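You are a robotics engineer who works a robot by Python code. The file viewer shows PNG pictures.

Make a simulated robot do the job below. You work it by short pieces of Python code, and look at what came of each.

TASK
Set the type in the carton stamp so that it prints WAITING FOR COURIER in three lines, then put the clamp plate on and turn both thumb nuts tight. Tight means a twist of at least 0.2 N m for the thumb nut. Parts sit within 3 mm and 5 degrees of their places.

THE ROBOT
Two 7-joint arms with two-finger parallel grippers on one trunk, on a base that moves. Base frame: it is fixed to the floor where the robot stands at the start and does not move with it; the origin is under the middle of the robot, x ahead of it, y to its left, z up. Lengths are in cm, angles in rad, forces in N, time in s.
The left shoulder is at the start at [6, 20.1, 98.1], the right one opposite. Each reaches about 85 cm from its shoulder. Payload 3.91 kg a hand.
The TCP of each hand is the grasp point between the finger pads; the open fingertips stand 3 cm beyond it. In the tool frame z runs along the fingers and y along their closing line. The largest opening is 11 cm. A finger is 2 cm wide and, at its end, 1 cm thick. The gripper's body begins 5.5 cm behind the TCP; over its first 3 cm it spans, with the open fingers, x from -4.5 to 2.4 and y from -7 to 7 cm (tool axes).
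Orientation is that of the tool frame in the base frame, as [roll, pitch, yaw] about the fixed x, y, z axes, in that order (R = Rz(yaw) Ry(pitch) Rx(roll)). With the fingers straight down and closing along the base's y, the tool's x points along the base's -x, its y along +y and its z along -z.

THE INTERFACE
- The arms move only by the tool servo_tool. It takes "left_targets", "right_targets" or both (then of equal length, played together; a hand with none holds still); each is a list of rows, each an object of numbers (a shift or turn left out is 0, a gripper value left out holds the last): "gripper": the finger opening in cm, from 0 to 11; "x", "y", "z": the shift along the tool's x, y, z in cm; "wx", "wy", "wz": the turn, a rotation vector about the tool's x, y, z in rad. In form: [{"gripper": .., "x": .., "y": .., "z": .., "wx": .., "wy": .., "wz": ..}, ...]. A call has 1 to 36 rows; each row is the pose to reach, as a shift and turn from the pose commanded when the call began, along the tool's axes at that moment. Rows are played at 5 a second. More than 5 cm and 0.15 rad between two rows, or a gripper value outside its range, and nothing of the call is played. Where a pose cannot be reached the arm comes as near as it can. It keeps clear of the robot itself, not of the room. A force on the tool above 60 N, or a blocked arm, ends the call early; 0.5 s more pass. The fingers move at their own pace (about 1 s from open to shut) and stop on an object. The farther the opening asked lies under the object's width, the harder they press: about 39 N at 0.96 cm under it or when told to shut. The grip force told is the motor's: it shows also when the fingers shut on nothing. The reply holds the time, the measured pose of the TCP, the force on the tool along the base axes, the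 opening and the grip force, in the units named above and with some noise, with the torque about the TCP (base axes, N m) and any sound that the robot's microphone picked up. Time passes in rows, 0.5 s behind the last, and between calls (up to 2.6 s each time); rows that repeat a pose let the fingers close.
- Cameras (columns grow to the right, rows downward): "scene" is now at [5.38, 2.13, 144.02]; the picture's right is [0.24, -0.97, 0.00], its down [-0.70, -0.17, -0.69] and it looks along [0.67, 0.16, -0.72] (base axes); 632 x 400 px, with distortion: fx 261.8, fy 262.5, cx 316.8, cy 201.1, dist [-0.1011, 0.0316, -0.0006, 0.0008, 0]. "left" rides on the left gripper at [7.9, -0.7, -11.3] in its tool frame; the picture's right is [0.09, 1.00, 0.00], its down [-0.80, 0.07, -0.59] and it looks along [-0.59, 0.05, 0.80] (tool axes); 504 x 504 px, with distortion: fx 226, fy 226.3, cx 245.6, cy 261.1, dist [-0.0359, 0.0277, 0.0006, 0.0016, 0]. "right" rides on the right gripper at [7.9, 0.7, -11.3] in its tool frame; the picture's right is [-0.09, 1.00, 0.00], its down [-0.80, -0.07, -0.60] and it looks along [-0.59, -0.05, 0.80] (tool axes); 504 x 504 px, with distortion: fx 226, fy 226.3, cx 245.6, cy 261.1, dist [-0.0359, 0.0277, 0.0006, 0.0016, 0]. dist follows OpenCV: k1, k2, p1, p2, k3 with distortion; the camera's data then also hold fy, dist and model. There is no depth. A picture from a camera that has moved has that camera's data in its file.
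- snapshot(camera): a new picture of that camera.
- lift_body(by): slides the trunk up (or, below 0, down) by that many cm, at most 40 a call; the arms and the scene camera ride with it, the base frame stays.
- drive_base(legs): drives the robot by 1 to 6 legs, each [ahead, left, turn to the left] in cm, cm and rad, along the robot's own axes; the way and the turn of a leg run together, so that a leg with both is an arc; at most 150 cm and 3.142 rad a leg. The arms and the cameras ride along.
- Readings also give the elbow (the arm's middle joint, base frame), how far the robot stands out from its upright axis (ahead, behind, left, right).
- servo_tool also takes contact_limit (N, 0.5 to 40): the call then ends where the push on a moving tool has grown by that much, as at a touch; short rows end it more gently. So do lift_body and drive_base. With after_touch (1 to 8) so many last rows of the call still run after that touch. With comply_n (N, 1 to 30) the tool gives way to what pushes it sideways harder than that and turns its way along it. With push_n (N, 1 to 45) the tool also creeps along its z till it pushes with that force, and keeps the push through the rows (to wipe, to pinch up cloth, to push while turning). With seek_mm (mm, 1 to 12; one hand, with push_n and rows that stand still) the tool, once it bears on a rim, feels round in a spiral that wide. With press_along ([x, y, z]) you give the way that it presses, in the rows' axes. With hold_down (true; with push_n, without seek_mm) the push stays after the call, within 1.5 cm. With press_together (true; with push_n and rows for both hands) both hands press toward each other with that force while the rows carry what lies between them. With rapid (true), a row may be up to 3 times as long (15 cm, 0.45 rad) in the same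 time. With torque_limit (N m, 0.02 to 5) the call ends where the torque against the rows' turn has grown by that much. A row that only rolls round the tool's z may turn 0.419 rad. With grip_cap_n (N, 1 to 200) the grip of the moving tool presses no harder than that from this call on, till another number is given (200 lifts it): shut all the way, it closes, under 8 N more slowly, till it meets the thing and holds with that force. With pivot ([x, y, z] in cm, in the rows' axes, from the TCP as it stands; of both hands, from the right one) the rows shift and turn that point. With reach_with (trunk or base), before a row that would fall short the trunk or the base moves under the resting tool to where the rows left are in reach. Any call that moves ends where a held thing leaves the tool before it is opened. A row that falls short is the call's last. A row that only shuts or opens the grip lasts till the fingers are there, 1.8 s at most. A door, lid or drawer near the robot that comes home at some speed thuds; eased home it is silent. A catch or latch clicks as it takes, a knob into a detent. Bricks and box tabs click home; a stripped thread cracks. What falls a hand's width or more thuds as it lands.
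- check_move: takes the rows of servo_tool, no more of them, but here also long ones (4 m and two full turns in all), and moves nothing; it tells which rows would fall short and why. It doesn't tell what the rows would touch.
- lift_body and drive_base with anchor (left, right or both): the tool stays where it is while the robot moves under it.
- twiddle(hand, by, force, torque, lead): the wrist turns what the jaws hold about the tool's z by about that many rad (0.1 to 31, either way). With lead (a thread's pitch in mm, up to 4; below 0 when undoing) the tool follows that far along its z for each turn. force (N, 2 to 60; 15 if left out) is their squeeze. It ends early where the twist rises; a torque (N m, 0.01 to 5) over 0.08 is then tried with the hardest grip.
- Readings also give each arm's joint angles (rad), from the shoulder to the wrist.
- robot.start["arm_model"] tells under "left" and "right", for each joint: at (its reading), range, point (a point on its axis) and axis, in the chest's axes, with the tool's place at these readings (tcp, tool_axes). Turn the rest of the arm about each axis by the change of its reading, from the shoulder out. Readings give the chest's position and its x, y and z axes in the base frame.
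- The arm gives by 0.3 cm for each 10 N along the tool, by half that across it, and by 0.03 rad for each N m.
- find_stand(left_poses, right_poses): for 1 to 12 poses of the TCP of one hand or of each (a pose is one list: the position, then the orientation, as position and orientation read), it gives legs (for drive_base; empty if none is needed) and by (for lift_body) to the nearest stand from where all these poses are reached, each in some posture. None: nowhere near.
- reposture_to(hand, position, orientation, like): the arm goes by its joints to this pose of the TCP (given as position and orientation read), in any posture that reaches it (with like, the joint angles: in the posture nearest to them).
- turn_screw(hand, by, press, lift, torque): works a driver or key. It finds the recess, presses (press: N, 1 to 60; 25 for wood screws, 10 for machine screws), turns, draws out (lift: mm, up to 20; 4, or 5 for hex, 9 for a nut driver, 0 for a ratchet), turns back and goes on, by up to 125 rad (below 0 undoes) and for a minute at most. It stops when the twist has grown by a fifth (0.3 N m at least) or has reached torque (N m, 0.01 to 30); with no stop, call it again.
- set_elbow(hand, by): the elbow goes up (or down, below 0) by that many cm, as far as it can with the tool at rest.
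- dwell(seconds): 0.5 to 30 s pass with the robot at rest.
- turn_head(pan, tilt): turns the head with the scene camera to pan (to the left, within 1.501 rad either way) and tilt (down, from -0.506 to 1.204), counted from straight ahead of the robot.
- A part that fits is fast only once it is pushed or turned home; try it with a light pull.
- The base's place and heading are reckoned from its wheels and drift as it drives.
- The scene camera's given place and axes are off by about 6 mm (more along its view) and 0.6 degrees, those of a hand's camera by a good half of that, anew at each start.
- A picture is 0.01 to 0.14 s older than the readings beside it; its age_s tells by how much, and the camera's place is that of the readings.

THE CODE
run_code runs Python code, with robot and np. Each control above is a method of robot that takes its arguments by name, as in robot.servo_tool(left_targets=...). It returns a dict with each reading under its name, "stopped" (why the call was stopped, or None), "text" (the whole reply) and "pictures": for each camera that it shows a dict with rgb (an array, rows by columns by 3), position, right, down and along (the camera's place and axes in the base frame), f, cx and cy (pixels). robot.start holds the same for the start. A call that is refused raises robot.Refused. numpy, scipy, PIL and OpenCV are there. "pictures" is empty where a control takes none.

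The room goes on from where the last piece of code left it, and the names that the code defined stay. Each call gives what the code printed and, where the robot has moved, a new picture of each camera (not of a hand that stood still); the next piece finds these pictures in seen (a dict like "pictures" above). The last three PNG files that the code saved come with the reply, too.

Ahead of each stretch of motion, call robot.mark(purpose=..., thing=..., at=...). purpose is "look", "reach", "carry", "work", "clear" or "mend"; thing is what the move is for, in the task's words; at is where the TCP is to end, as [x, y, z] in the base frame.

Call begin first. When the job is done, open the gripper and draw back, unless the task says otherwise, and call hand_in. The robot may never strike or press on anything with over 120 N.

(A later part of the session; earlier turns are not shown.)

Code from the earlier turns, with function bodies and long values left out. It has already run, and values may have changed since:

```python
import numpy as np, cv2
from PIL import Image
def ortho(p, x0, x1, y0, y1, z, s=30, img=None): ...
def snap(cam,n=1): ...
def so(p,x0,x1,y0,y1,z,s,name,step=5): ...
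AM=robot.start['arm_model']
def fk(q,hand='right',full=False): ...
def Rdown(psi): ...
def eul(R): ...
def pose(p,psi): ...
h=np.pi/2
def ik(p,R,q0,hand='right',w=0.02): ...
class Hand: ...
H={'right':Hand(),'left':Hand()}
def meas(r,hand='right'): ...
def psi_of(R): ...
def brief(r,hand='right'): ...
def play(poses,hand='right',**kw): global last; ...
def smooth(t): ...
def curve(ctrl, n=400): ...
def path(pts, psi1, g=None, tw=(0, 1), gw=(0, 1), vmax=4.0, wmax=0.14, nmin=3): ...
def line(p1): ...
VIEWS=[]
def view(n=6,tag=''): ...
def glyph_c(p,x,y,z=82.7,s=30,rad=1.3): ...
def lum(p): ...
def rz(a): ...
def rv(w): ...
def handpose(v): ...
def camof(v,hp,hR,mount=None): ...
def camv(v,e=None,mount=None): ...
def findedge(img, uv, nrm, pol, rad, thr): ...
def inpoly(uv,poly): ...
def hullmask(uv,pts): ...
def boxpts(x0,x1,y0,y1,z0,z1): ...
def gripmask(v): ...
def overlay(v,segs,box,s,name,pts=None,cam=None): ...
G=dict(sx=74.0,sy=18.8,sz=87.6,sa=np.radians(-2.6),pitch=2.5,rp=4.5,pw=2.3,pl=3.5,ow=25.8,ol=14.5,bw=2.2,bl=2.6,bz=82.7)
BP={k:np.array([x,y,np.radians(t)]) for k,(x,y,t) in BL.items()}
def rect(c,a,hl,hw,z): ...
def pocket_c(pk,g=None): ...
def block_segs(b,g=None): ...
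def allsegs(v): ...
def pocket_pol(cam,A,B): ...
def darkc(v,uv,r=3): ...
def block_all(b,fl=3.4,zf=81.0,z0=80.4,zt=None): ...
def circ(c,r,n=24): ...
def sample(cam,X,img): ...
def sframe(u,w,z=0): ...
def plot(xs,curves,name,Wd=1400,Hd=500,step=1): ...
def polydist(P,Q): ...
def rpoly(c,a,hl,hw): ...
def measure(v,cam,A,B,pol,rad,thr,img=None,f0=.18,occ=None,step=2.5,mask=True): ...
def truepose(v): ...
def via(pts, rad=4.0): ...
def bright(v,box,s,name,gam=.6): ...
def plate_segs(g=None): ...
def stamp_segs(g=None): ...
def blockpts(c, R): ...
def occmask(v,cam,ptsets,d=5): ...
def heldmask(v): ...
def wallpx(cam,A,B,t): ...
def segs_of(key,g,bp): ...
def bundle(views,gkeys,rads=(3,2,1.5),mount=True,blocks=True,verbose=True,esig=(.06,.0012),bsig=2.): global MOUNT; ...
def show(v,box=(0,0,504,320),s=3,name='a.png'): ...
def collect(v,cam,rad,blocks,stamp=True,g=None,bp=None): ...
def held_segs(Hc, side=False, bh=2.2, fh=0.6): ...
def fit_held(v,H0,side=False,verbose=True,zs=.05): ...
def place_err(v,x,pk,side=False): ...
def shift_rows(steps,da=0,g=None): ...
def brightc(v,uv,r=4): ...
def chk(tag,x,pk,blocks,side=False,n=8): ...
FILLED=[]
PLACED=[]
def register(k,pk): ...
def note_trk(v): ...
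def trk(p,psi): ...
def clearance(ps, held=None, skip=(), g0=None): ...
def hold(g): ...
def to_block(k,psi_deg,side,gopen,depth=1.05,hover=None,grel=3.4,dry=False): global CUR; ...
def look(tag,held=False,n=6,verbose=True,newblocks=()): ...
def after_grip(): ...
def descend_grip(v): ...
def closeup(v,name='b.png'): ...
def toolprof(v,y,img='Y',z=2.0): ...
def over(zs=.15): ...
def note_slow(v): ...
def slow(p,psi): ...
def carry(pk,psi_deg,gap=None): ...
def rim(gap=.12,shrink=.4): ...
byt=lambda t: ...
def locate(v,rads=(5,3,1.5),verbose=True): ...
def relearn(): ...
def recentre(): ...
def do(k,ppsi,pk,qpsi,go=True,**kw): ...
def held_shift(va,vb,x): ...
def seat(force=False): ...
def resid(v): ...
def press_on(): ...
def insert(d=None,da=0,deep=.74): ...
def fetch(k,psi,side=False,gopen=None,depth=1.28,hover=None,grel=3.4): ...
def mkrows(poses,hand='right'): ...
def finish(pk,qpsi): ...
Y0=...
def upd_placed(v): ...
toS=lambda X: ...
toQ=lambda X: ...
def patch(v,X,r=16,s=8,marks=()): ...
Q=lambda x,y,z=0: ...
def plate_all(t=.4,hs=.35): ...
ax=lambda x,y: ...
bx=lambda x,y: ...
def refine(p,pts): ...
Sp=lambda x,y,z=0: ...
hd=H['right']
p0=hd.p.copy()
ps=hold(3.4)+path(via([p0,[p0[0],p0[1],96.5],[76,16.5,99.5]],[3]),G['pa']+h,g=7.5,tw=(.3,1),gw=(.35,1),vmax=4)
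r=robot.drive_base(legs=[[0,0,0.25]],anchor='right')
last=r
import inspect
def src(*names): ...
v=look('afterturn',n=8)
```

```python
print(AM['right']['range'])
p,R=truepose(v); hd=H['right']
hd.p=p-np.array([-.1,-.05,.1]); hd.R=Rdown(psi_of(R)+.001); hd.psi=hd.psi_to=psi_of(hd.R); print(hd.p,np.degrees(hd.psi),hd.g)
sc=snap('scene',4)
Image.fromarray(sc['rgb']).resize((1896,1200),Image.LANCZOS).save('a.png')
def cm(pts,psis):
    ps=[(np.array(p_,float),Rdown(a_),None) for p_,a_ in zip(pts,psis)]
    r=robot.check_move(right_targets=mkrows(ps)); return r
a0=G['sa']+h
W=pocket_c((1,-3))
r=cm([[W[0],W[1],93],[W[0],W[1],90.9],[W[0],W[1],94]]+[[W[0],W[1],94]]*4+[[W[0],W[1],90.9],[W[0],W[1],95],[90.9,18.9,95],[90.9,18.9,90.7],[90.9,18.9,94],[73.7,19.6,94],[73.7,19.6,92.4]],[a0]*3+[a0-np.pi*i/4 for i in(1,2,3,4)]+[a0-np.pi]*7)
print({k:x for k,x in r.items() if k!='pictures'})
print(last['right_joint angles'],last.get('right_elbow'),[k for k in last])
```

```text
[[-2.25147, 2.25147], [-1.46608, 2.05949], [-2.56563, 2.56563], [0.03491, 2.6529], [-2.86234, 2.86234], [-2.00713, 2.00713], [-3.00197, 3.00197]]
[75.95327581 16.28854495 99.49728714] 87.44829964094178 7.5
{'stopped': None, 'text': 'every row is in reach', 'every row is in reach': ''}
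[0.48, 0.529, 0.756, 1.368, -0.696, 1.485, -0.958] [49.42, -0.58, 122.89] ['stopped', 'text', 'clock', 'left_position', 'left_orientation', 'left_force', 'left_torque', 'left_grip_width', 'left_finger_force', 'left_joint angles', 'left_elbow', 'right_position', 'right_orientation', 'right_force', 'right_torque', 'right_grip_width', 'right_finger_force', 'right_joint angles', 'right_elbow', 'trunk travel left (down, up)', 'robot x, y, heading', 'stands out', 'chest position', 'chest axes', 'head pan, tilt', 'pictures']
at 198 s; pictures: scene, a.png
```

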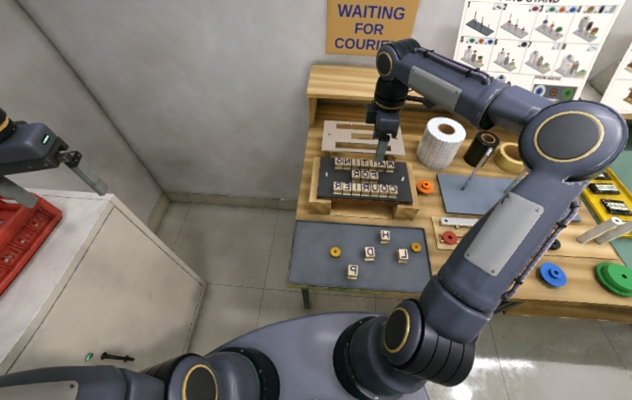

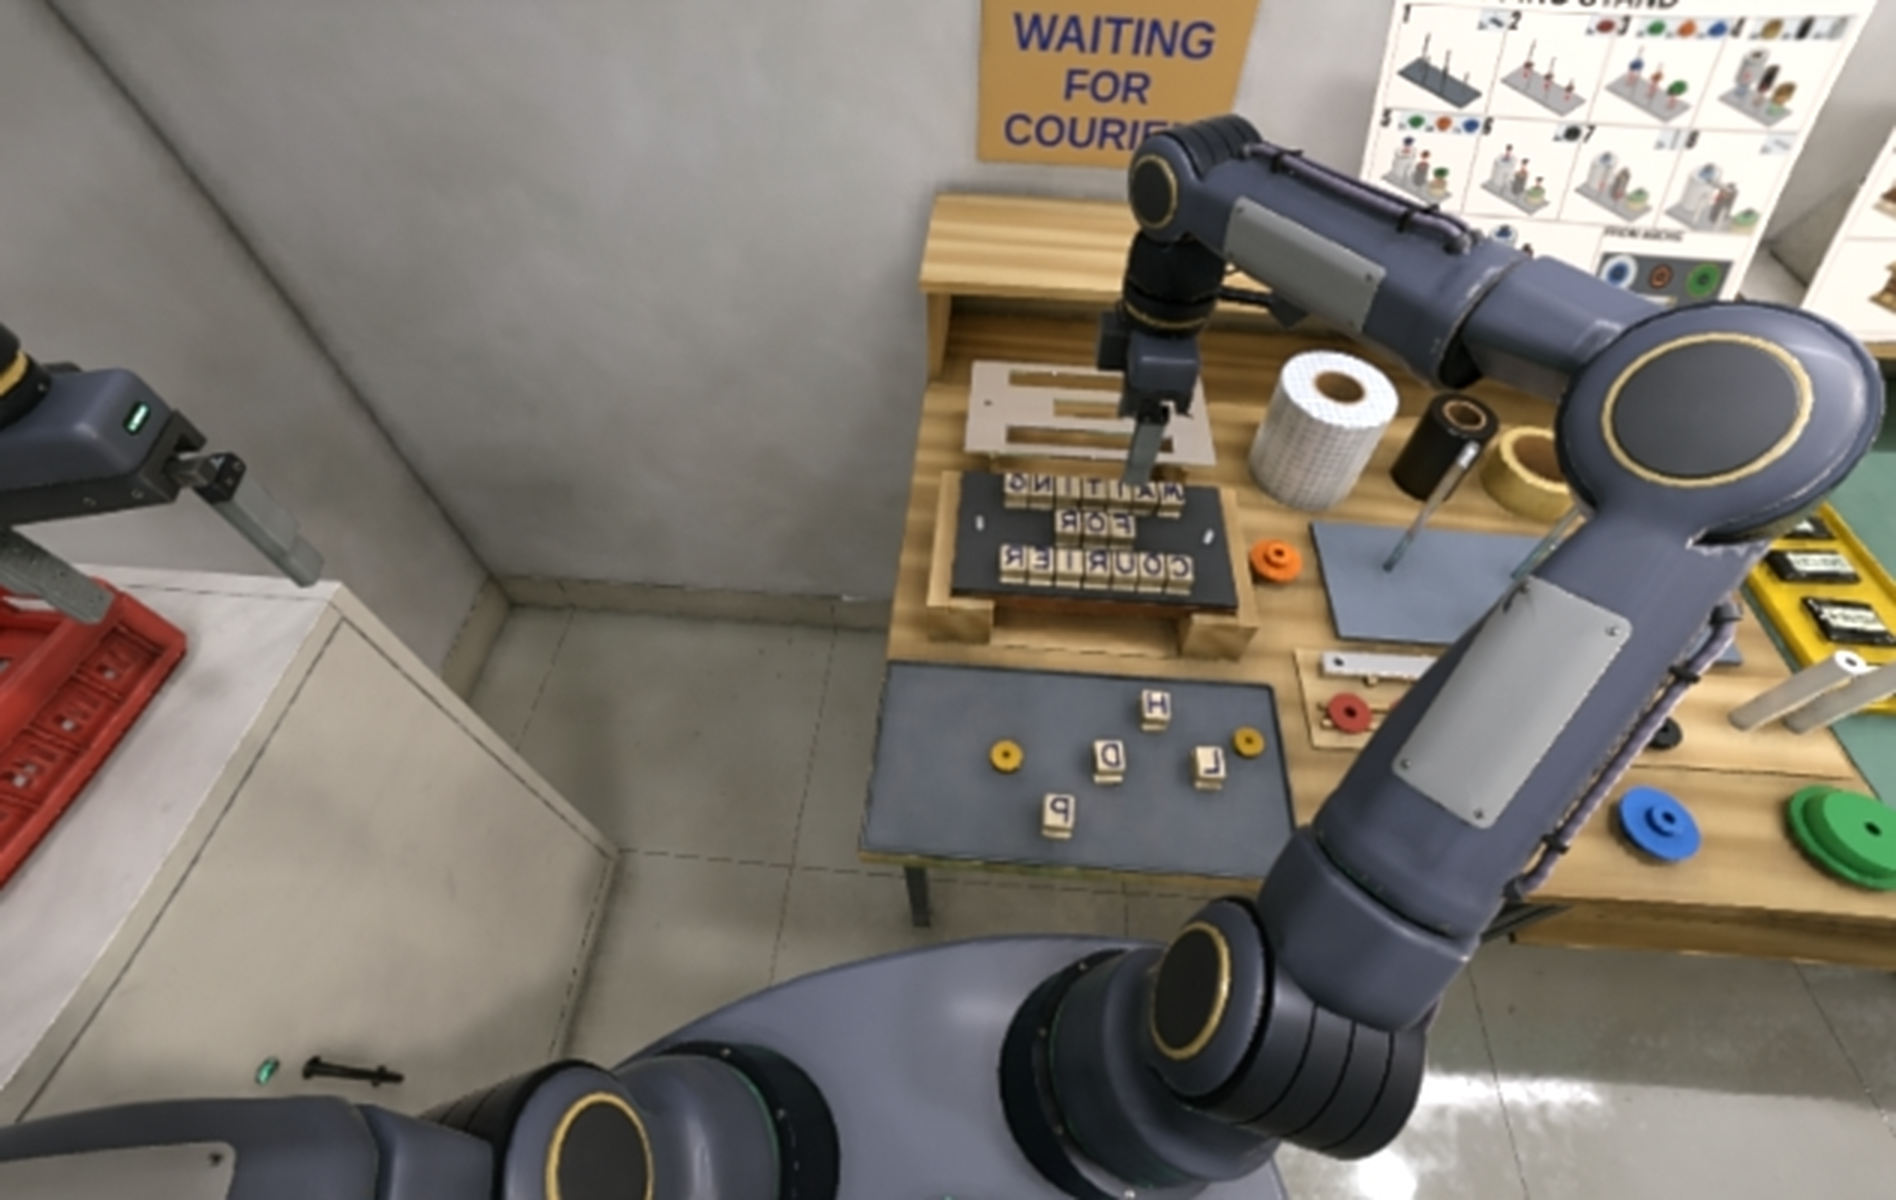

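```python
hd=H['right']
ZT=G['sz']+G['up']; W=np.r_[BP['@W'][:2],ZT]
CUR=dict(k='W',side=False,psi=G['sa']+h,depth=1.22,pk=(1,-3))
tgt=W+[0,0,3-CUR['depth']]; CUR['tgt']=tgt
end=tgt+[0,0,CUR['depth']+.6]-np.array([-.1,-.05,.1])
pts=curve([hd.p,[end[0],end[1],97.5],end])
ps=path(pts,CUR['psi'],g=3.5,gw=(0,.8),vmax=3.5)
print(len(ps),clearance(ps),robot.check_move(right_targets=mkrows(ps))['text'])
robot.mark(purpose='mend',thing='type W (set upside down)',at=[float(u) for u in tgt])
r=play(ps); v=look('hovW',n=8); show(v)
p,R=truepose(v); print(tgt-p, psi_of(R)-CUR['psi'])
```

```text
6 {'@W': 0.48, '@A': 0.58} every row is in reach
t 200.6 stop None p [77.99 10.58 92.82] dp [-0.11 -0.12  0.16] dw [ 0.0041  0.0014 -0.0033] F [-0.3, 0.7, -0.9] T [-0.03, 0.02, 0.01] w 3.5 gf 0.0 q [0.606, 0.597, 0.691, 1.4, -0.738, 1.333, -1.075] {}
hovW {'B': (42, 0.14), 'S': (60, 0.15), '@': (155, 0.12), 'Q': (38, 0.17)} [ 0.006 -0.146 -0.024 -0.    -0.    -0.002]
  track [-0.093 -0.189  0.121] [ 0.0039 -0.0001 -0.0046]
[-0.00690151  0.1386996  -1.84063154] -0.004649165436477309
at 201 s; pictures: scene, right, a.png
```

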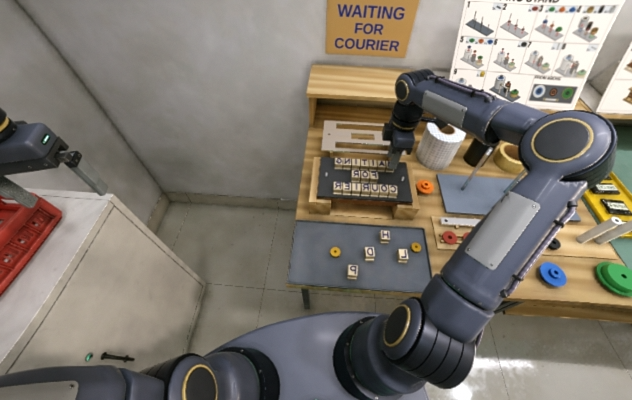

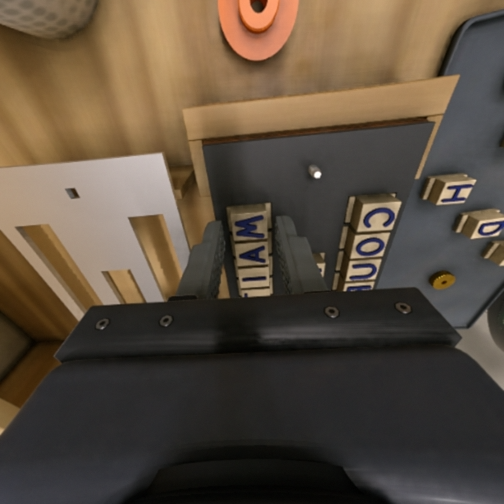

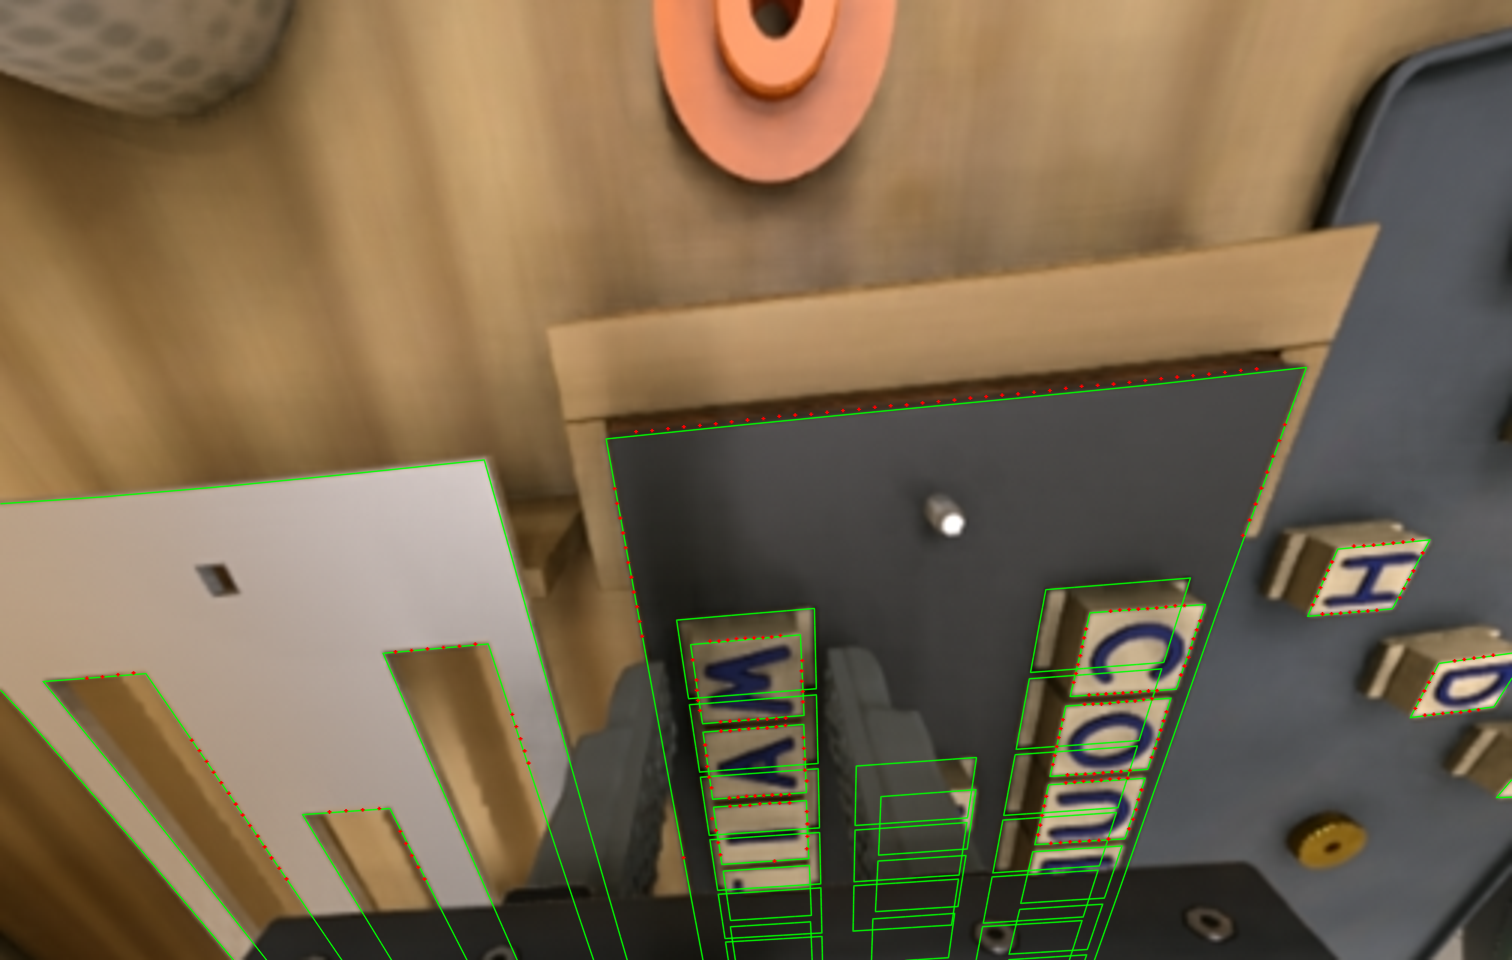

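```python
so(camv(v),75,81,8,19,G['sz']+1.65,110,'a.png',1)
o=ortho(camv(v),76,80,9,15,G['sz']+1.65,6)
o=np.array(o).astype(float); m=(o[...,2]>o[...,0]+5)
for row in m: print(''.join('#' if c else '.' for c in row))
```

```text
....................................
....................................
....................................
....................................
....................................
....................................
...........##..........##...#.......
..........###..........##...##......
..........###..........###.###......
.........####.........####.###......
.........#####........########......
.........##.##........########......
........######........#########.....
........#######.......#..##..##.....
.......##...###......##..##..##.....
.......##....##......##......##.....
.......#......##.....#.......##.....
.....................#........#.....
....................................
....................................
....................................
....................................
....................................
....................................
at 201 s; pictures: a.png
```

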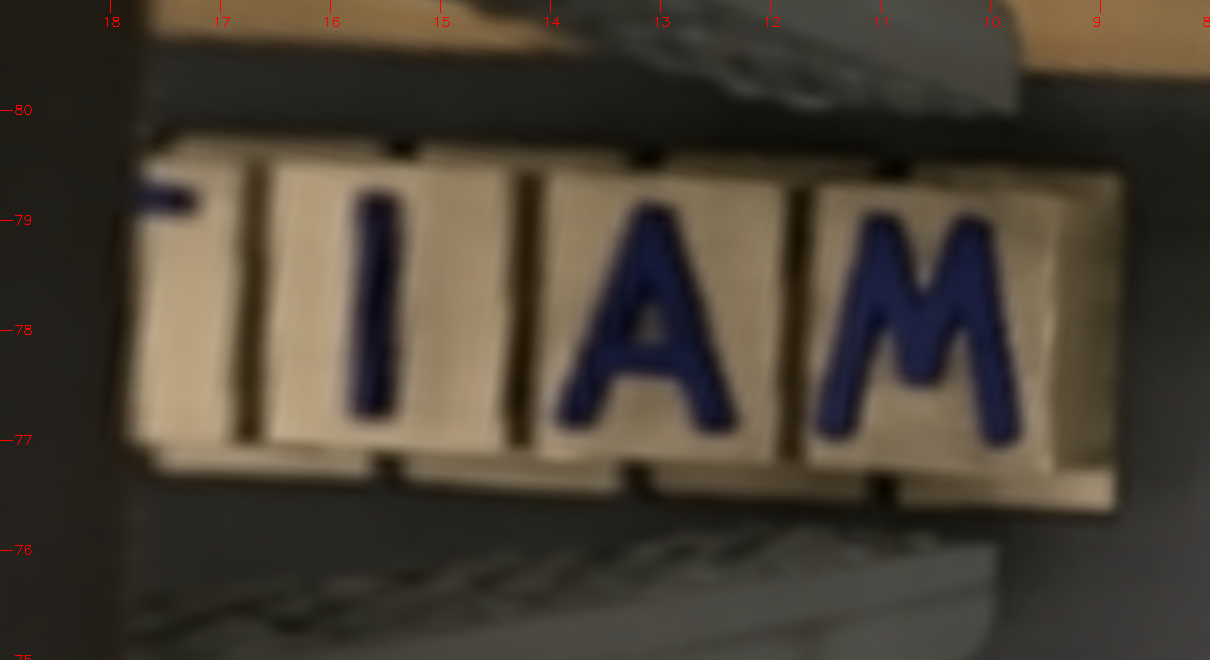

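```python
p,R=truepose(v); hd=H['right']
d=CUR['tgt']-R@[0,Y0,0]-p; da=CUR['psi']-psi_of(R); d[1]*=.7
rows=shift_rows([[d[0]*.8,d[1]*.8,d[2]*.25],[d[0],d[1],d[2]*.6],[d[0],d[1],d[2]*.9],d],da)
r=play(rows+[(rows[-1][0],rows[-1][1],1.7)])
PLACED.remove('@W')
v=look('gripW',held=True,n=8); p,R=truepose(v)
H0=R.T@(W-p); print('by map',np.round(H0,3))
x=fit_held(v,[H0[0],Y0,H0[2]],False,zs=.02); CUR['H0']=H0; CUR['x']=x; CUR['vg']=v
show(v); closeup(v)
```

```text
t 202.3 stop None p [78.07 10.61 90.88] dp [-0.01 -0.18  0.06] dw [0.0022 0.0045 0.    ] F [-0.5, 0.4, -0.6] T [-0.03, 0.03, 0.01] w 2.48 gf 30.0 q [0.607, 0.621, 0.677, 1.422, -0.756, 1.293, -1.068] {}
gripW {'B': (34, 0.11), 'S': (59, 0.15), '@': (93, 0.1), 'Q': (36, 0.24)} [-0.01  -0.115 -0.063  0.     0.    -0.002]
  track [-0.033 -0.136  0.017] [ 0.0018  0.0027 -0.0017]
by map [0.016 0.037 1.676]
held [ 2.200e-02 -9.000e-03  1.673e+00 -1.000e-03] [(8, 0.29), (10, 0.27), (8, -0.08), (8, 0.0), (3, -0.0), (3, -0.17), None]
at 202 s; pictures: scene, right, a.png, b.png
```

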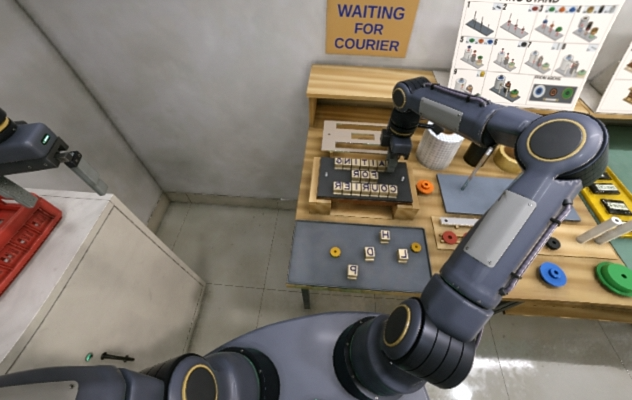

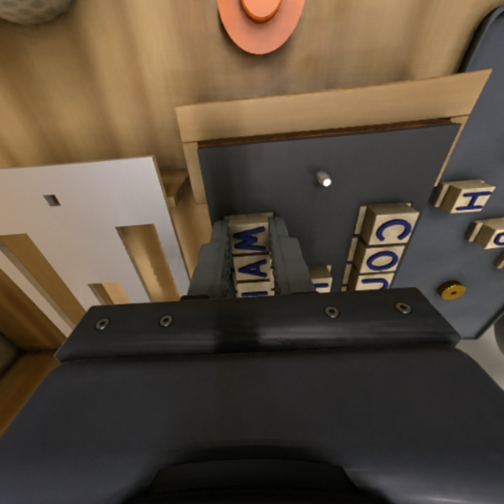

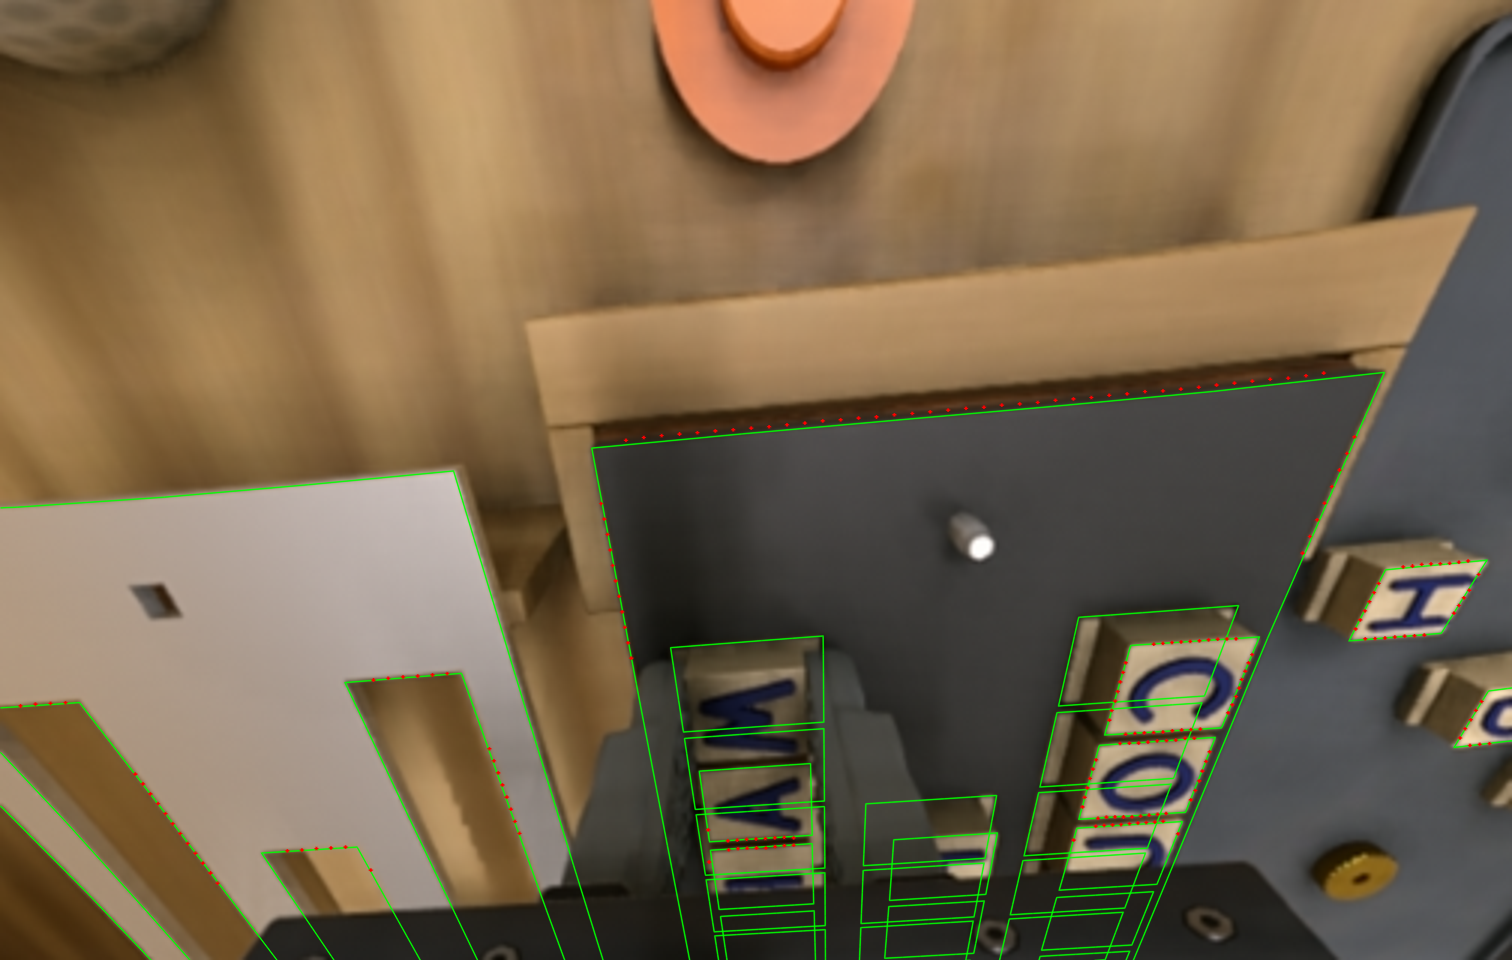

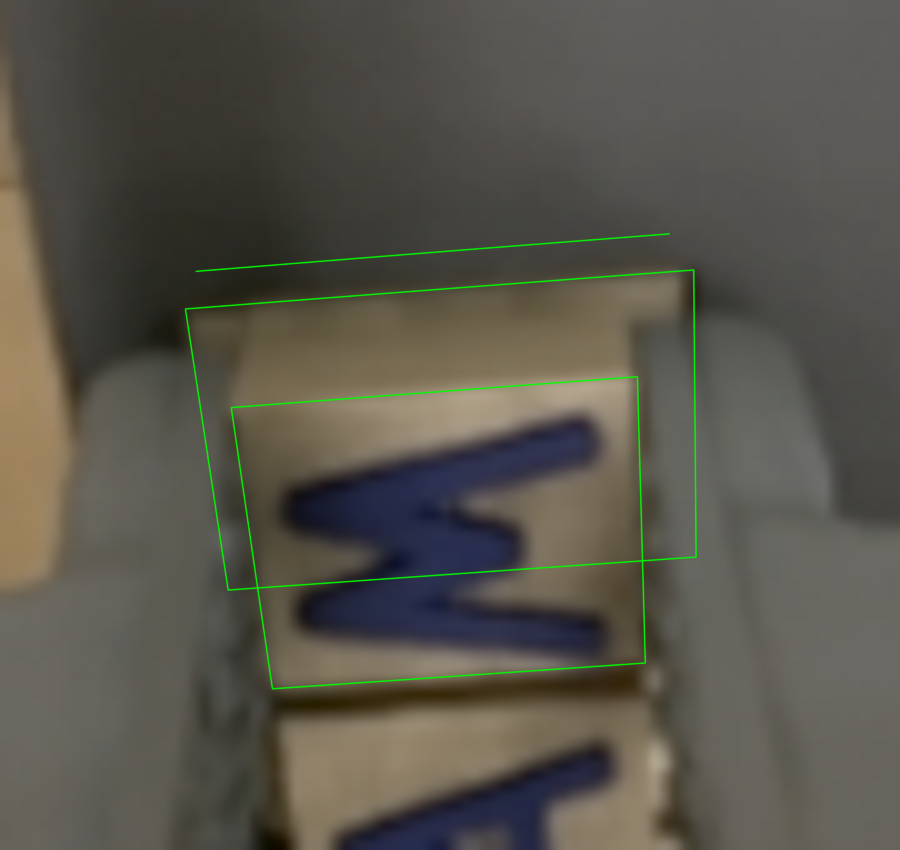

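```python
hd=H['right']; FILLED.remove((1,-3)); p0=hd.p.copy(); a0=hd.psi
up=[(p0+[0,0,z],hd.R.copy(),None) for z in(.2,.7,1.5,2.4,3.0)]
st=np.cumsum([.12,.25,.36,.4,.4,.4,.4,.37,.27,.13,.0416]); st*=np.pi/st[-1]
top=p0+[0,0,3.0]
ps=up+[(top,rz(-a_)@hd.R,None) for a_ in st]
hd.psi_to=a0-np.pi
rows=mkrows(ps); print(rows[-1],robot.check_move(right_targets=rows)['text'])
robot.mark(purpose='mend',thing='type W (turn it upright)',at=[float(u) for u in CUR['tgt']])
r=play(ps); v=over(); show(v); closeup(v)
```

```text
{'x': 0.0, 'y': 0.0, 'z': -3.0, 'wx': 0.0, 'wy': 0.0, 'wz': 3.141592653589793} every row is in reach
t 206.0 stop None p [78.01 10.94 93.95] dp [-0.07  0.15  0.13] dw [0.0011 0.0036 0.0034] F [0.1, -0.9, 0.0] T [0.02, -0.01, 0.04] w 2.48 gf 30.6 q [0.253, 0.504, 0.155, 1.381, -0.443, 1.251, 1.874] {}
overW {'B': (40, 0.08), 'S': (53, 0.1), '@': (503, 0.17), 'Q': (116, 0.18)} [ 0.025 -0.103 -0.026 -0.001 -0.001 -0.002]
  track [-0.09  -0.035  0.118] [0.     0.0025 0.0013]
held [-0.014 -0.024  1.679  0.004] [None, (7, -0.23), (5, -0.25), (8, -0.13), (5, 0.08), (5, 0.14), (9, -0.13)]
  slip 0.0 to pocket [ 0.032 -0.114 -2.415] -0.0059
at 206 s; pictures: scene, right, a.png, b.png
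```

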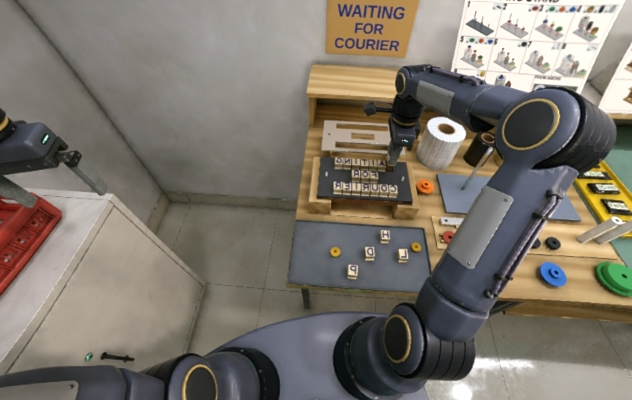

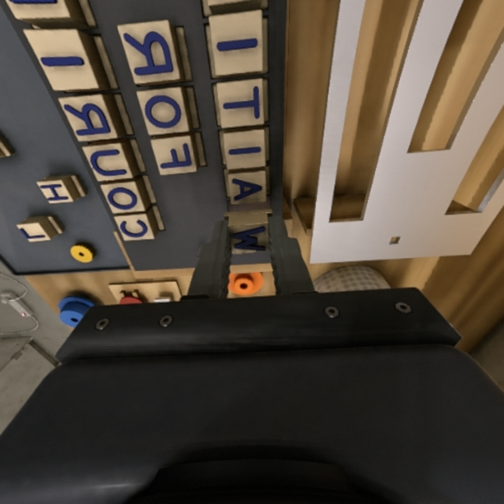

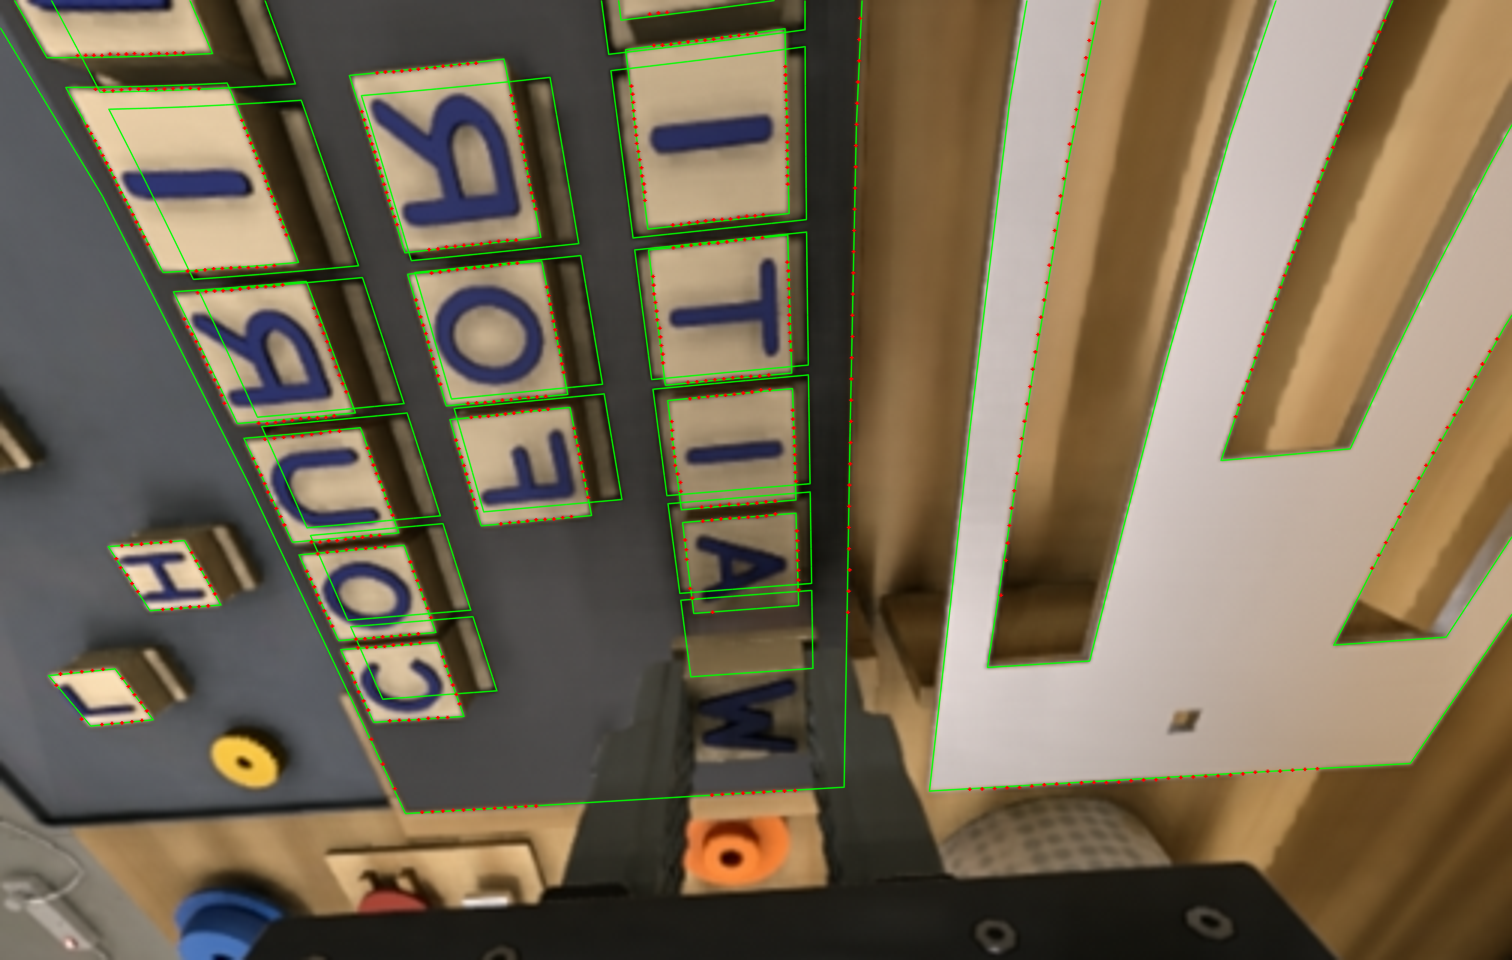

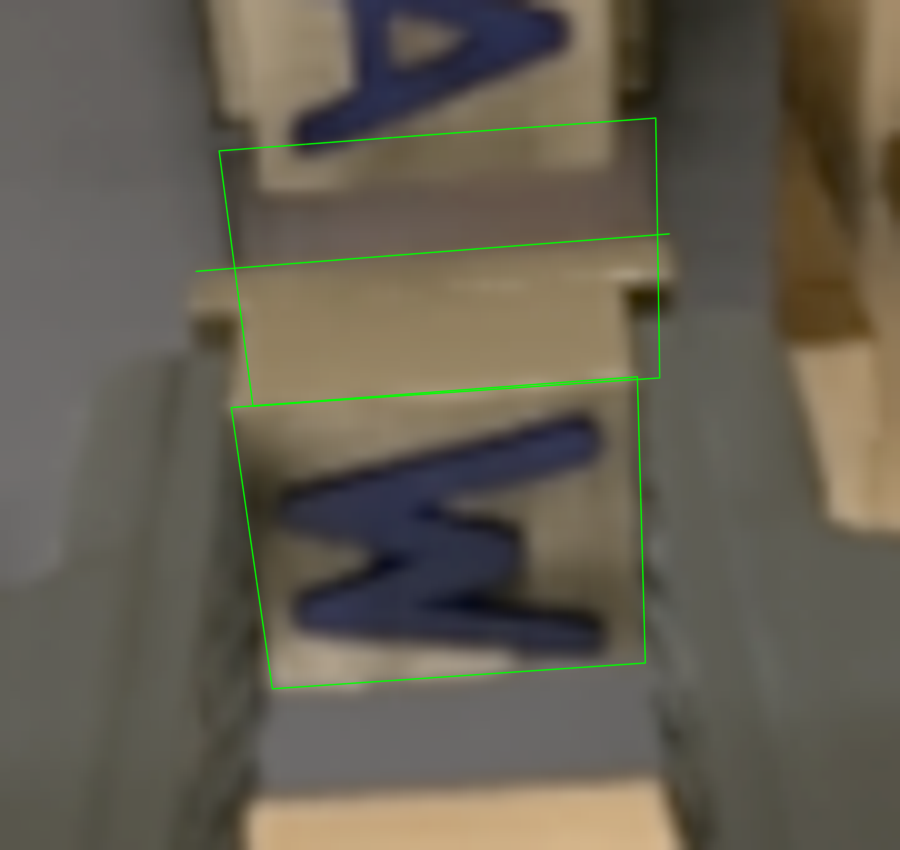

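```python
CUR['x'][:2]=[.006,-.016]; CUR['xx'][:2]=CUR['x'][:2]
CUR['d'],CUR['da']=place_err(v,CUR['xx'],CUR['pk']); print(CUR['d'],CUR['da'])
v=rim(shrink=.15); show(v); closeup(v)
```

```text
[ 0.04001746 -0.09793307 -2.414906  ] -0.005905227614217079
t 207.2 stop None p [78.13 10.77 91.53] dp [0.01 0.07 0.01] dw [ 0.0023  0.0065 -0.0007] F [-0.2, -0.5, -0.2] T [0.0, 0.01, -0.01] w 2.48 gf 30.5 q [0.262, 0.531, 0.14, 1.412, -0.449, 1.19, 1.885] {}
overW {'B': (39, 0.17), 'S': (51, 0.14), '@': (522, 0.17), 'Q': (91, 0.24)} [-0.075 -0.084  0.013 -0.001 -0.003 -0.002]
  track [-0.076 -0.04   0.075] [ 0.0006  0.0034 -0.0021]
held [ 0.043 -0.021  1.671 -0.   ] [(10, 0.28), (7, 0.4), (4, -0.09), (8, -0.14), (3, -0.05), (5, 0.11), (4, -0.18)]
  slip 0.0 to pocket [-0.012 -0.003 -0.077] 0.0033
at 207 s; pictures: scene, right, a.png, b.png
```

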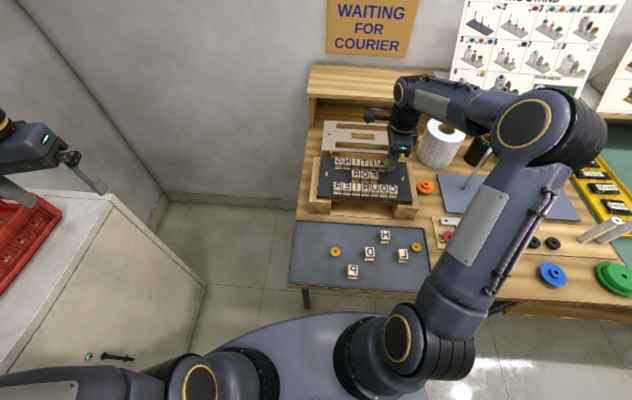

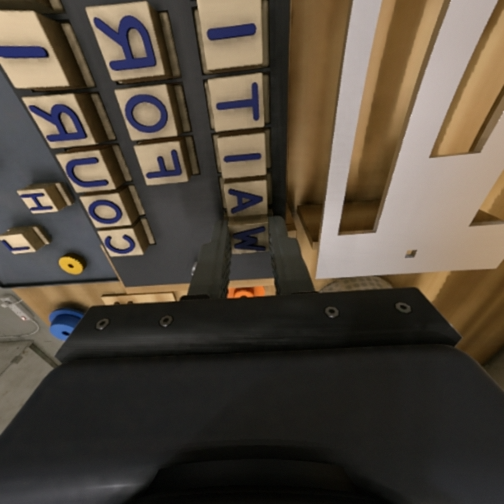

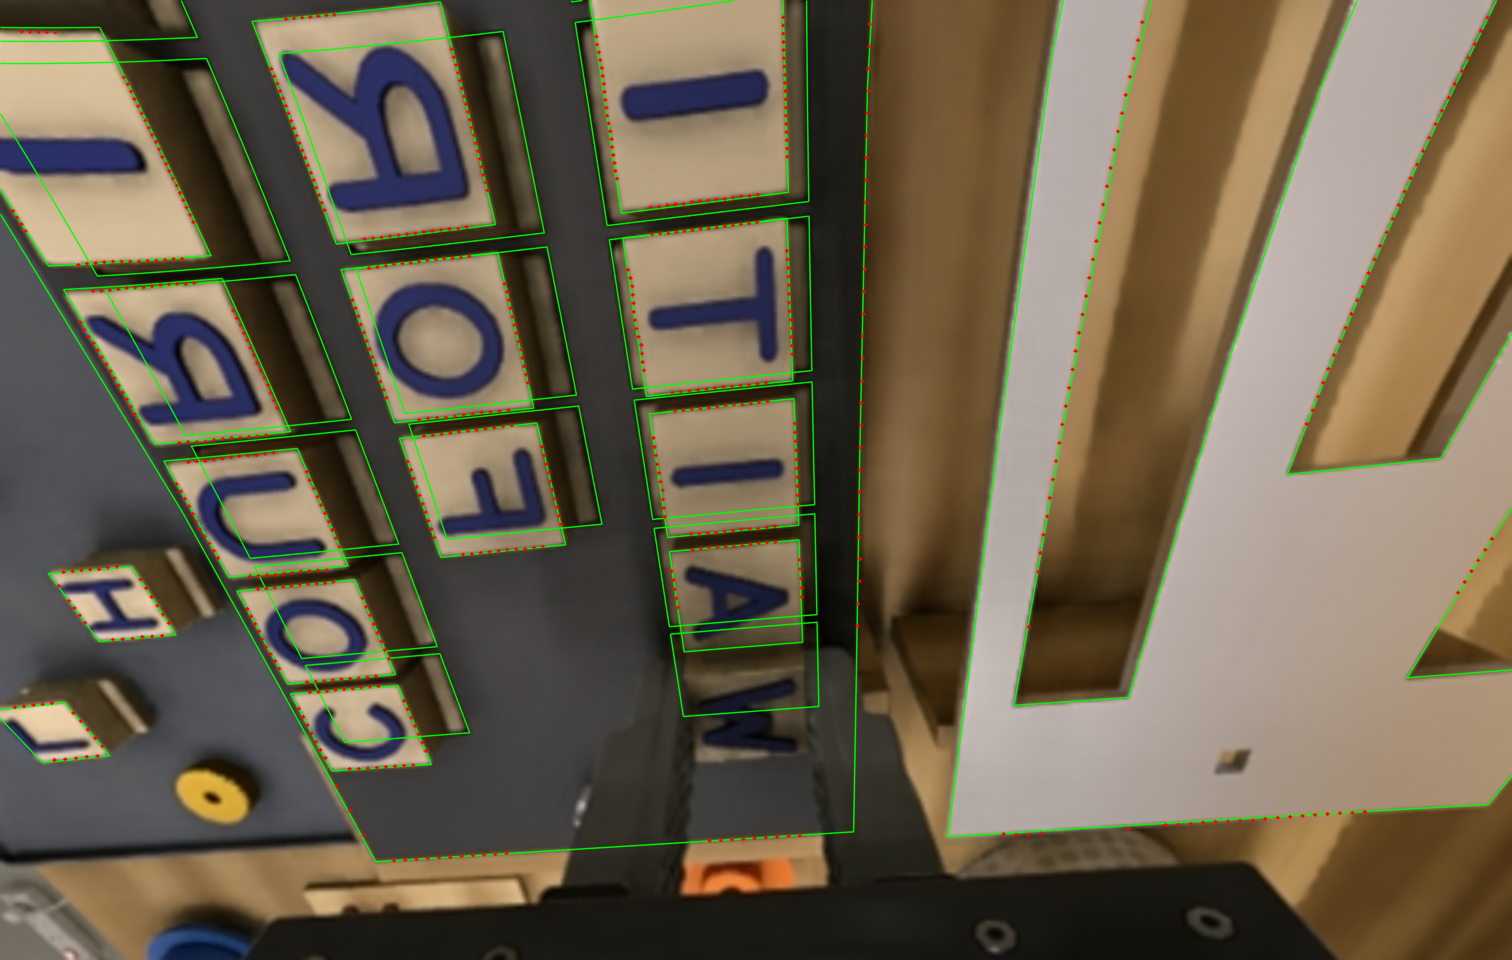

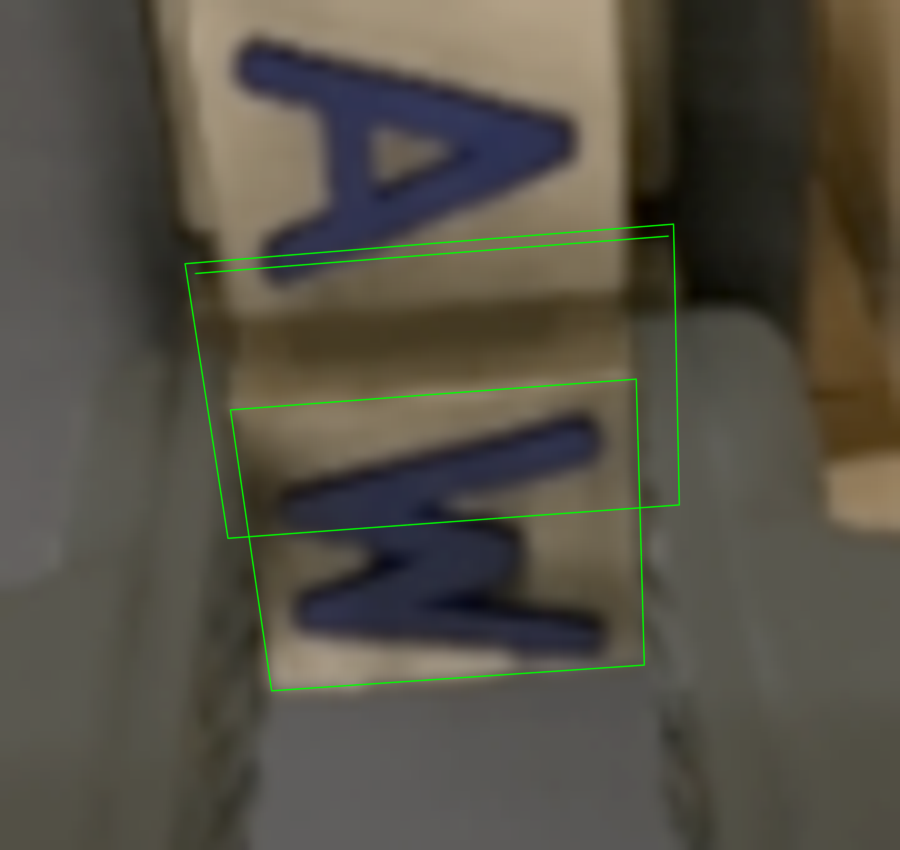

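```python
CUR['d'][1]-=.012
ok=seat(force=True)
so(camv(VIEWS[-1]),72,82,7,20,G['sz']+1.55,90,'a.png',1)
```

```text
t 208.1 stop None p [77.92 10.7  90.84] dp [-0.19  0.01  0.18] dw [ 0.0023  0.0065 -0.0007] F [0.0, -1.2, 2.7] T [-0.03, -0.01, 0.02] w 2.48 gf 30.1 q [0.265, 0.539, 0.136, 1.424, -0.45, 1.169, 1.887] {}
inW {'B': (38, 0.17), 'S': (51, 0.25), '@': (533, 0.19), 'Q': (65, 0.37)} [ 0.065 -0.043  0.003 -0.003 -0.003 -0.003]
  track [-0.096 -0.058  0.18 ] [-0.0005  0.0027 -0.002 ]
  depth/off [0.017 0.029 0.675] 0.0032
SEATED
  placed @U [-0.01 -0.04  0.01]
at 208 s; pictures: scene, right, b.png, a.png
```

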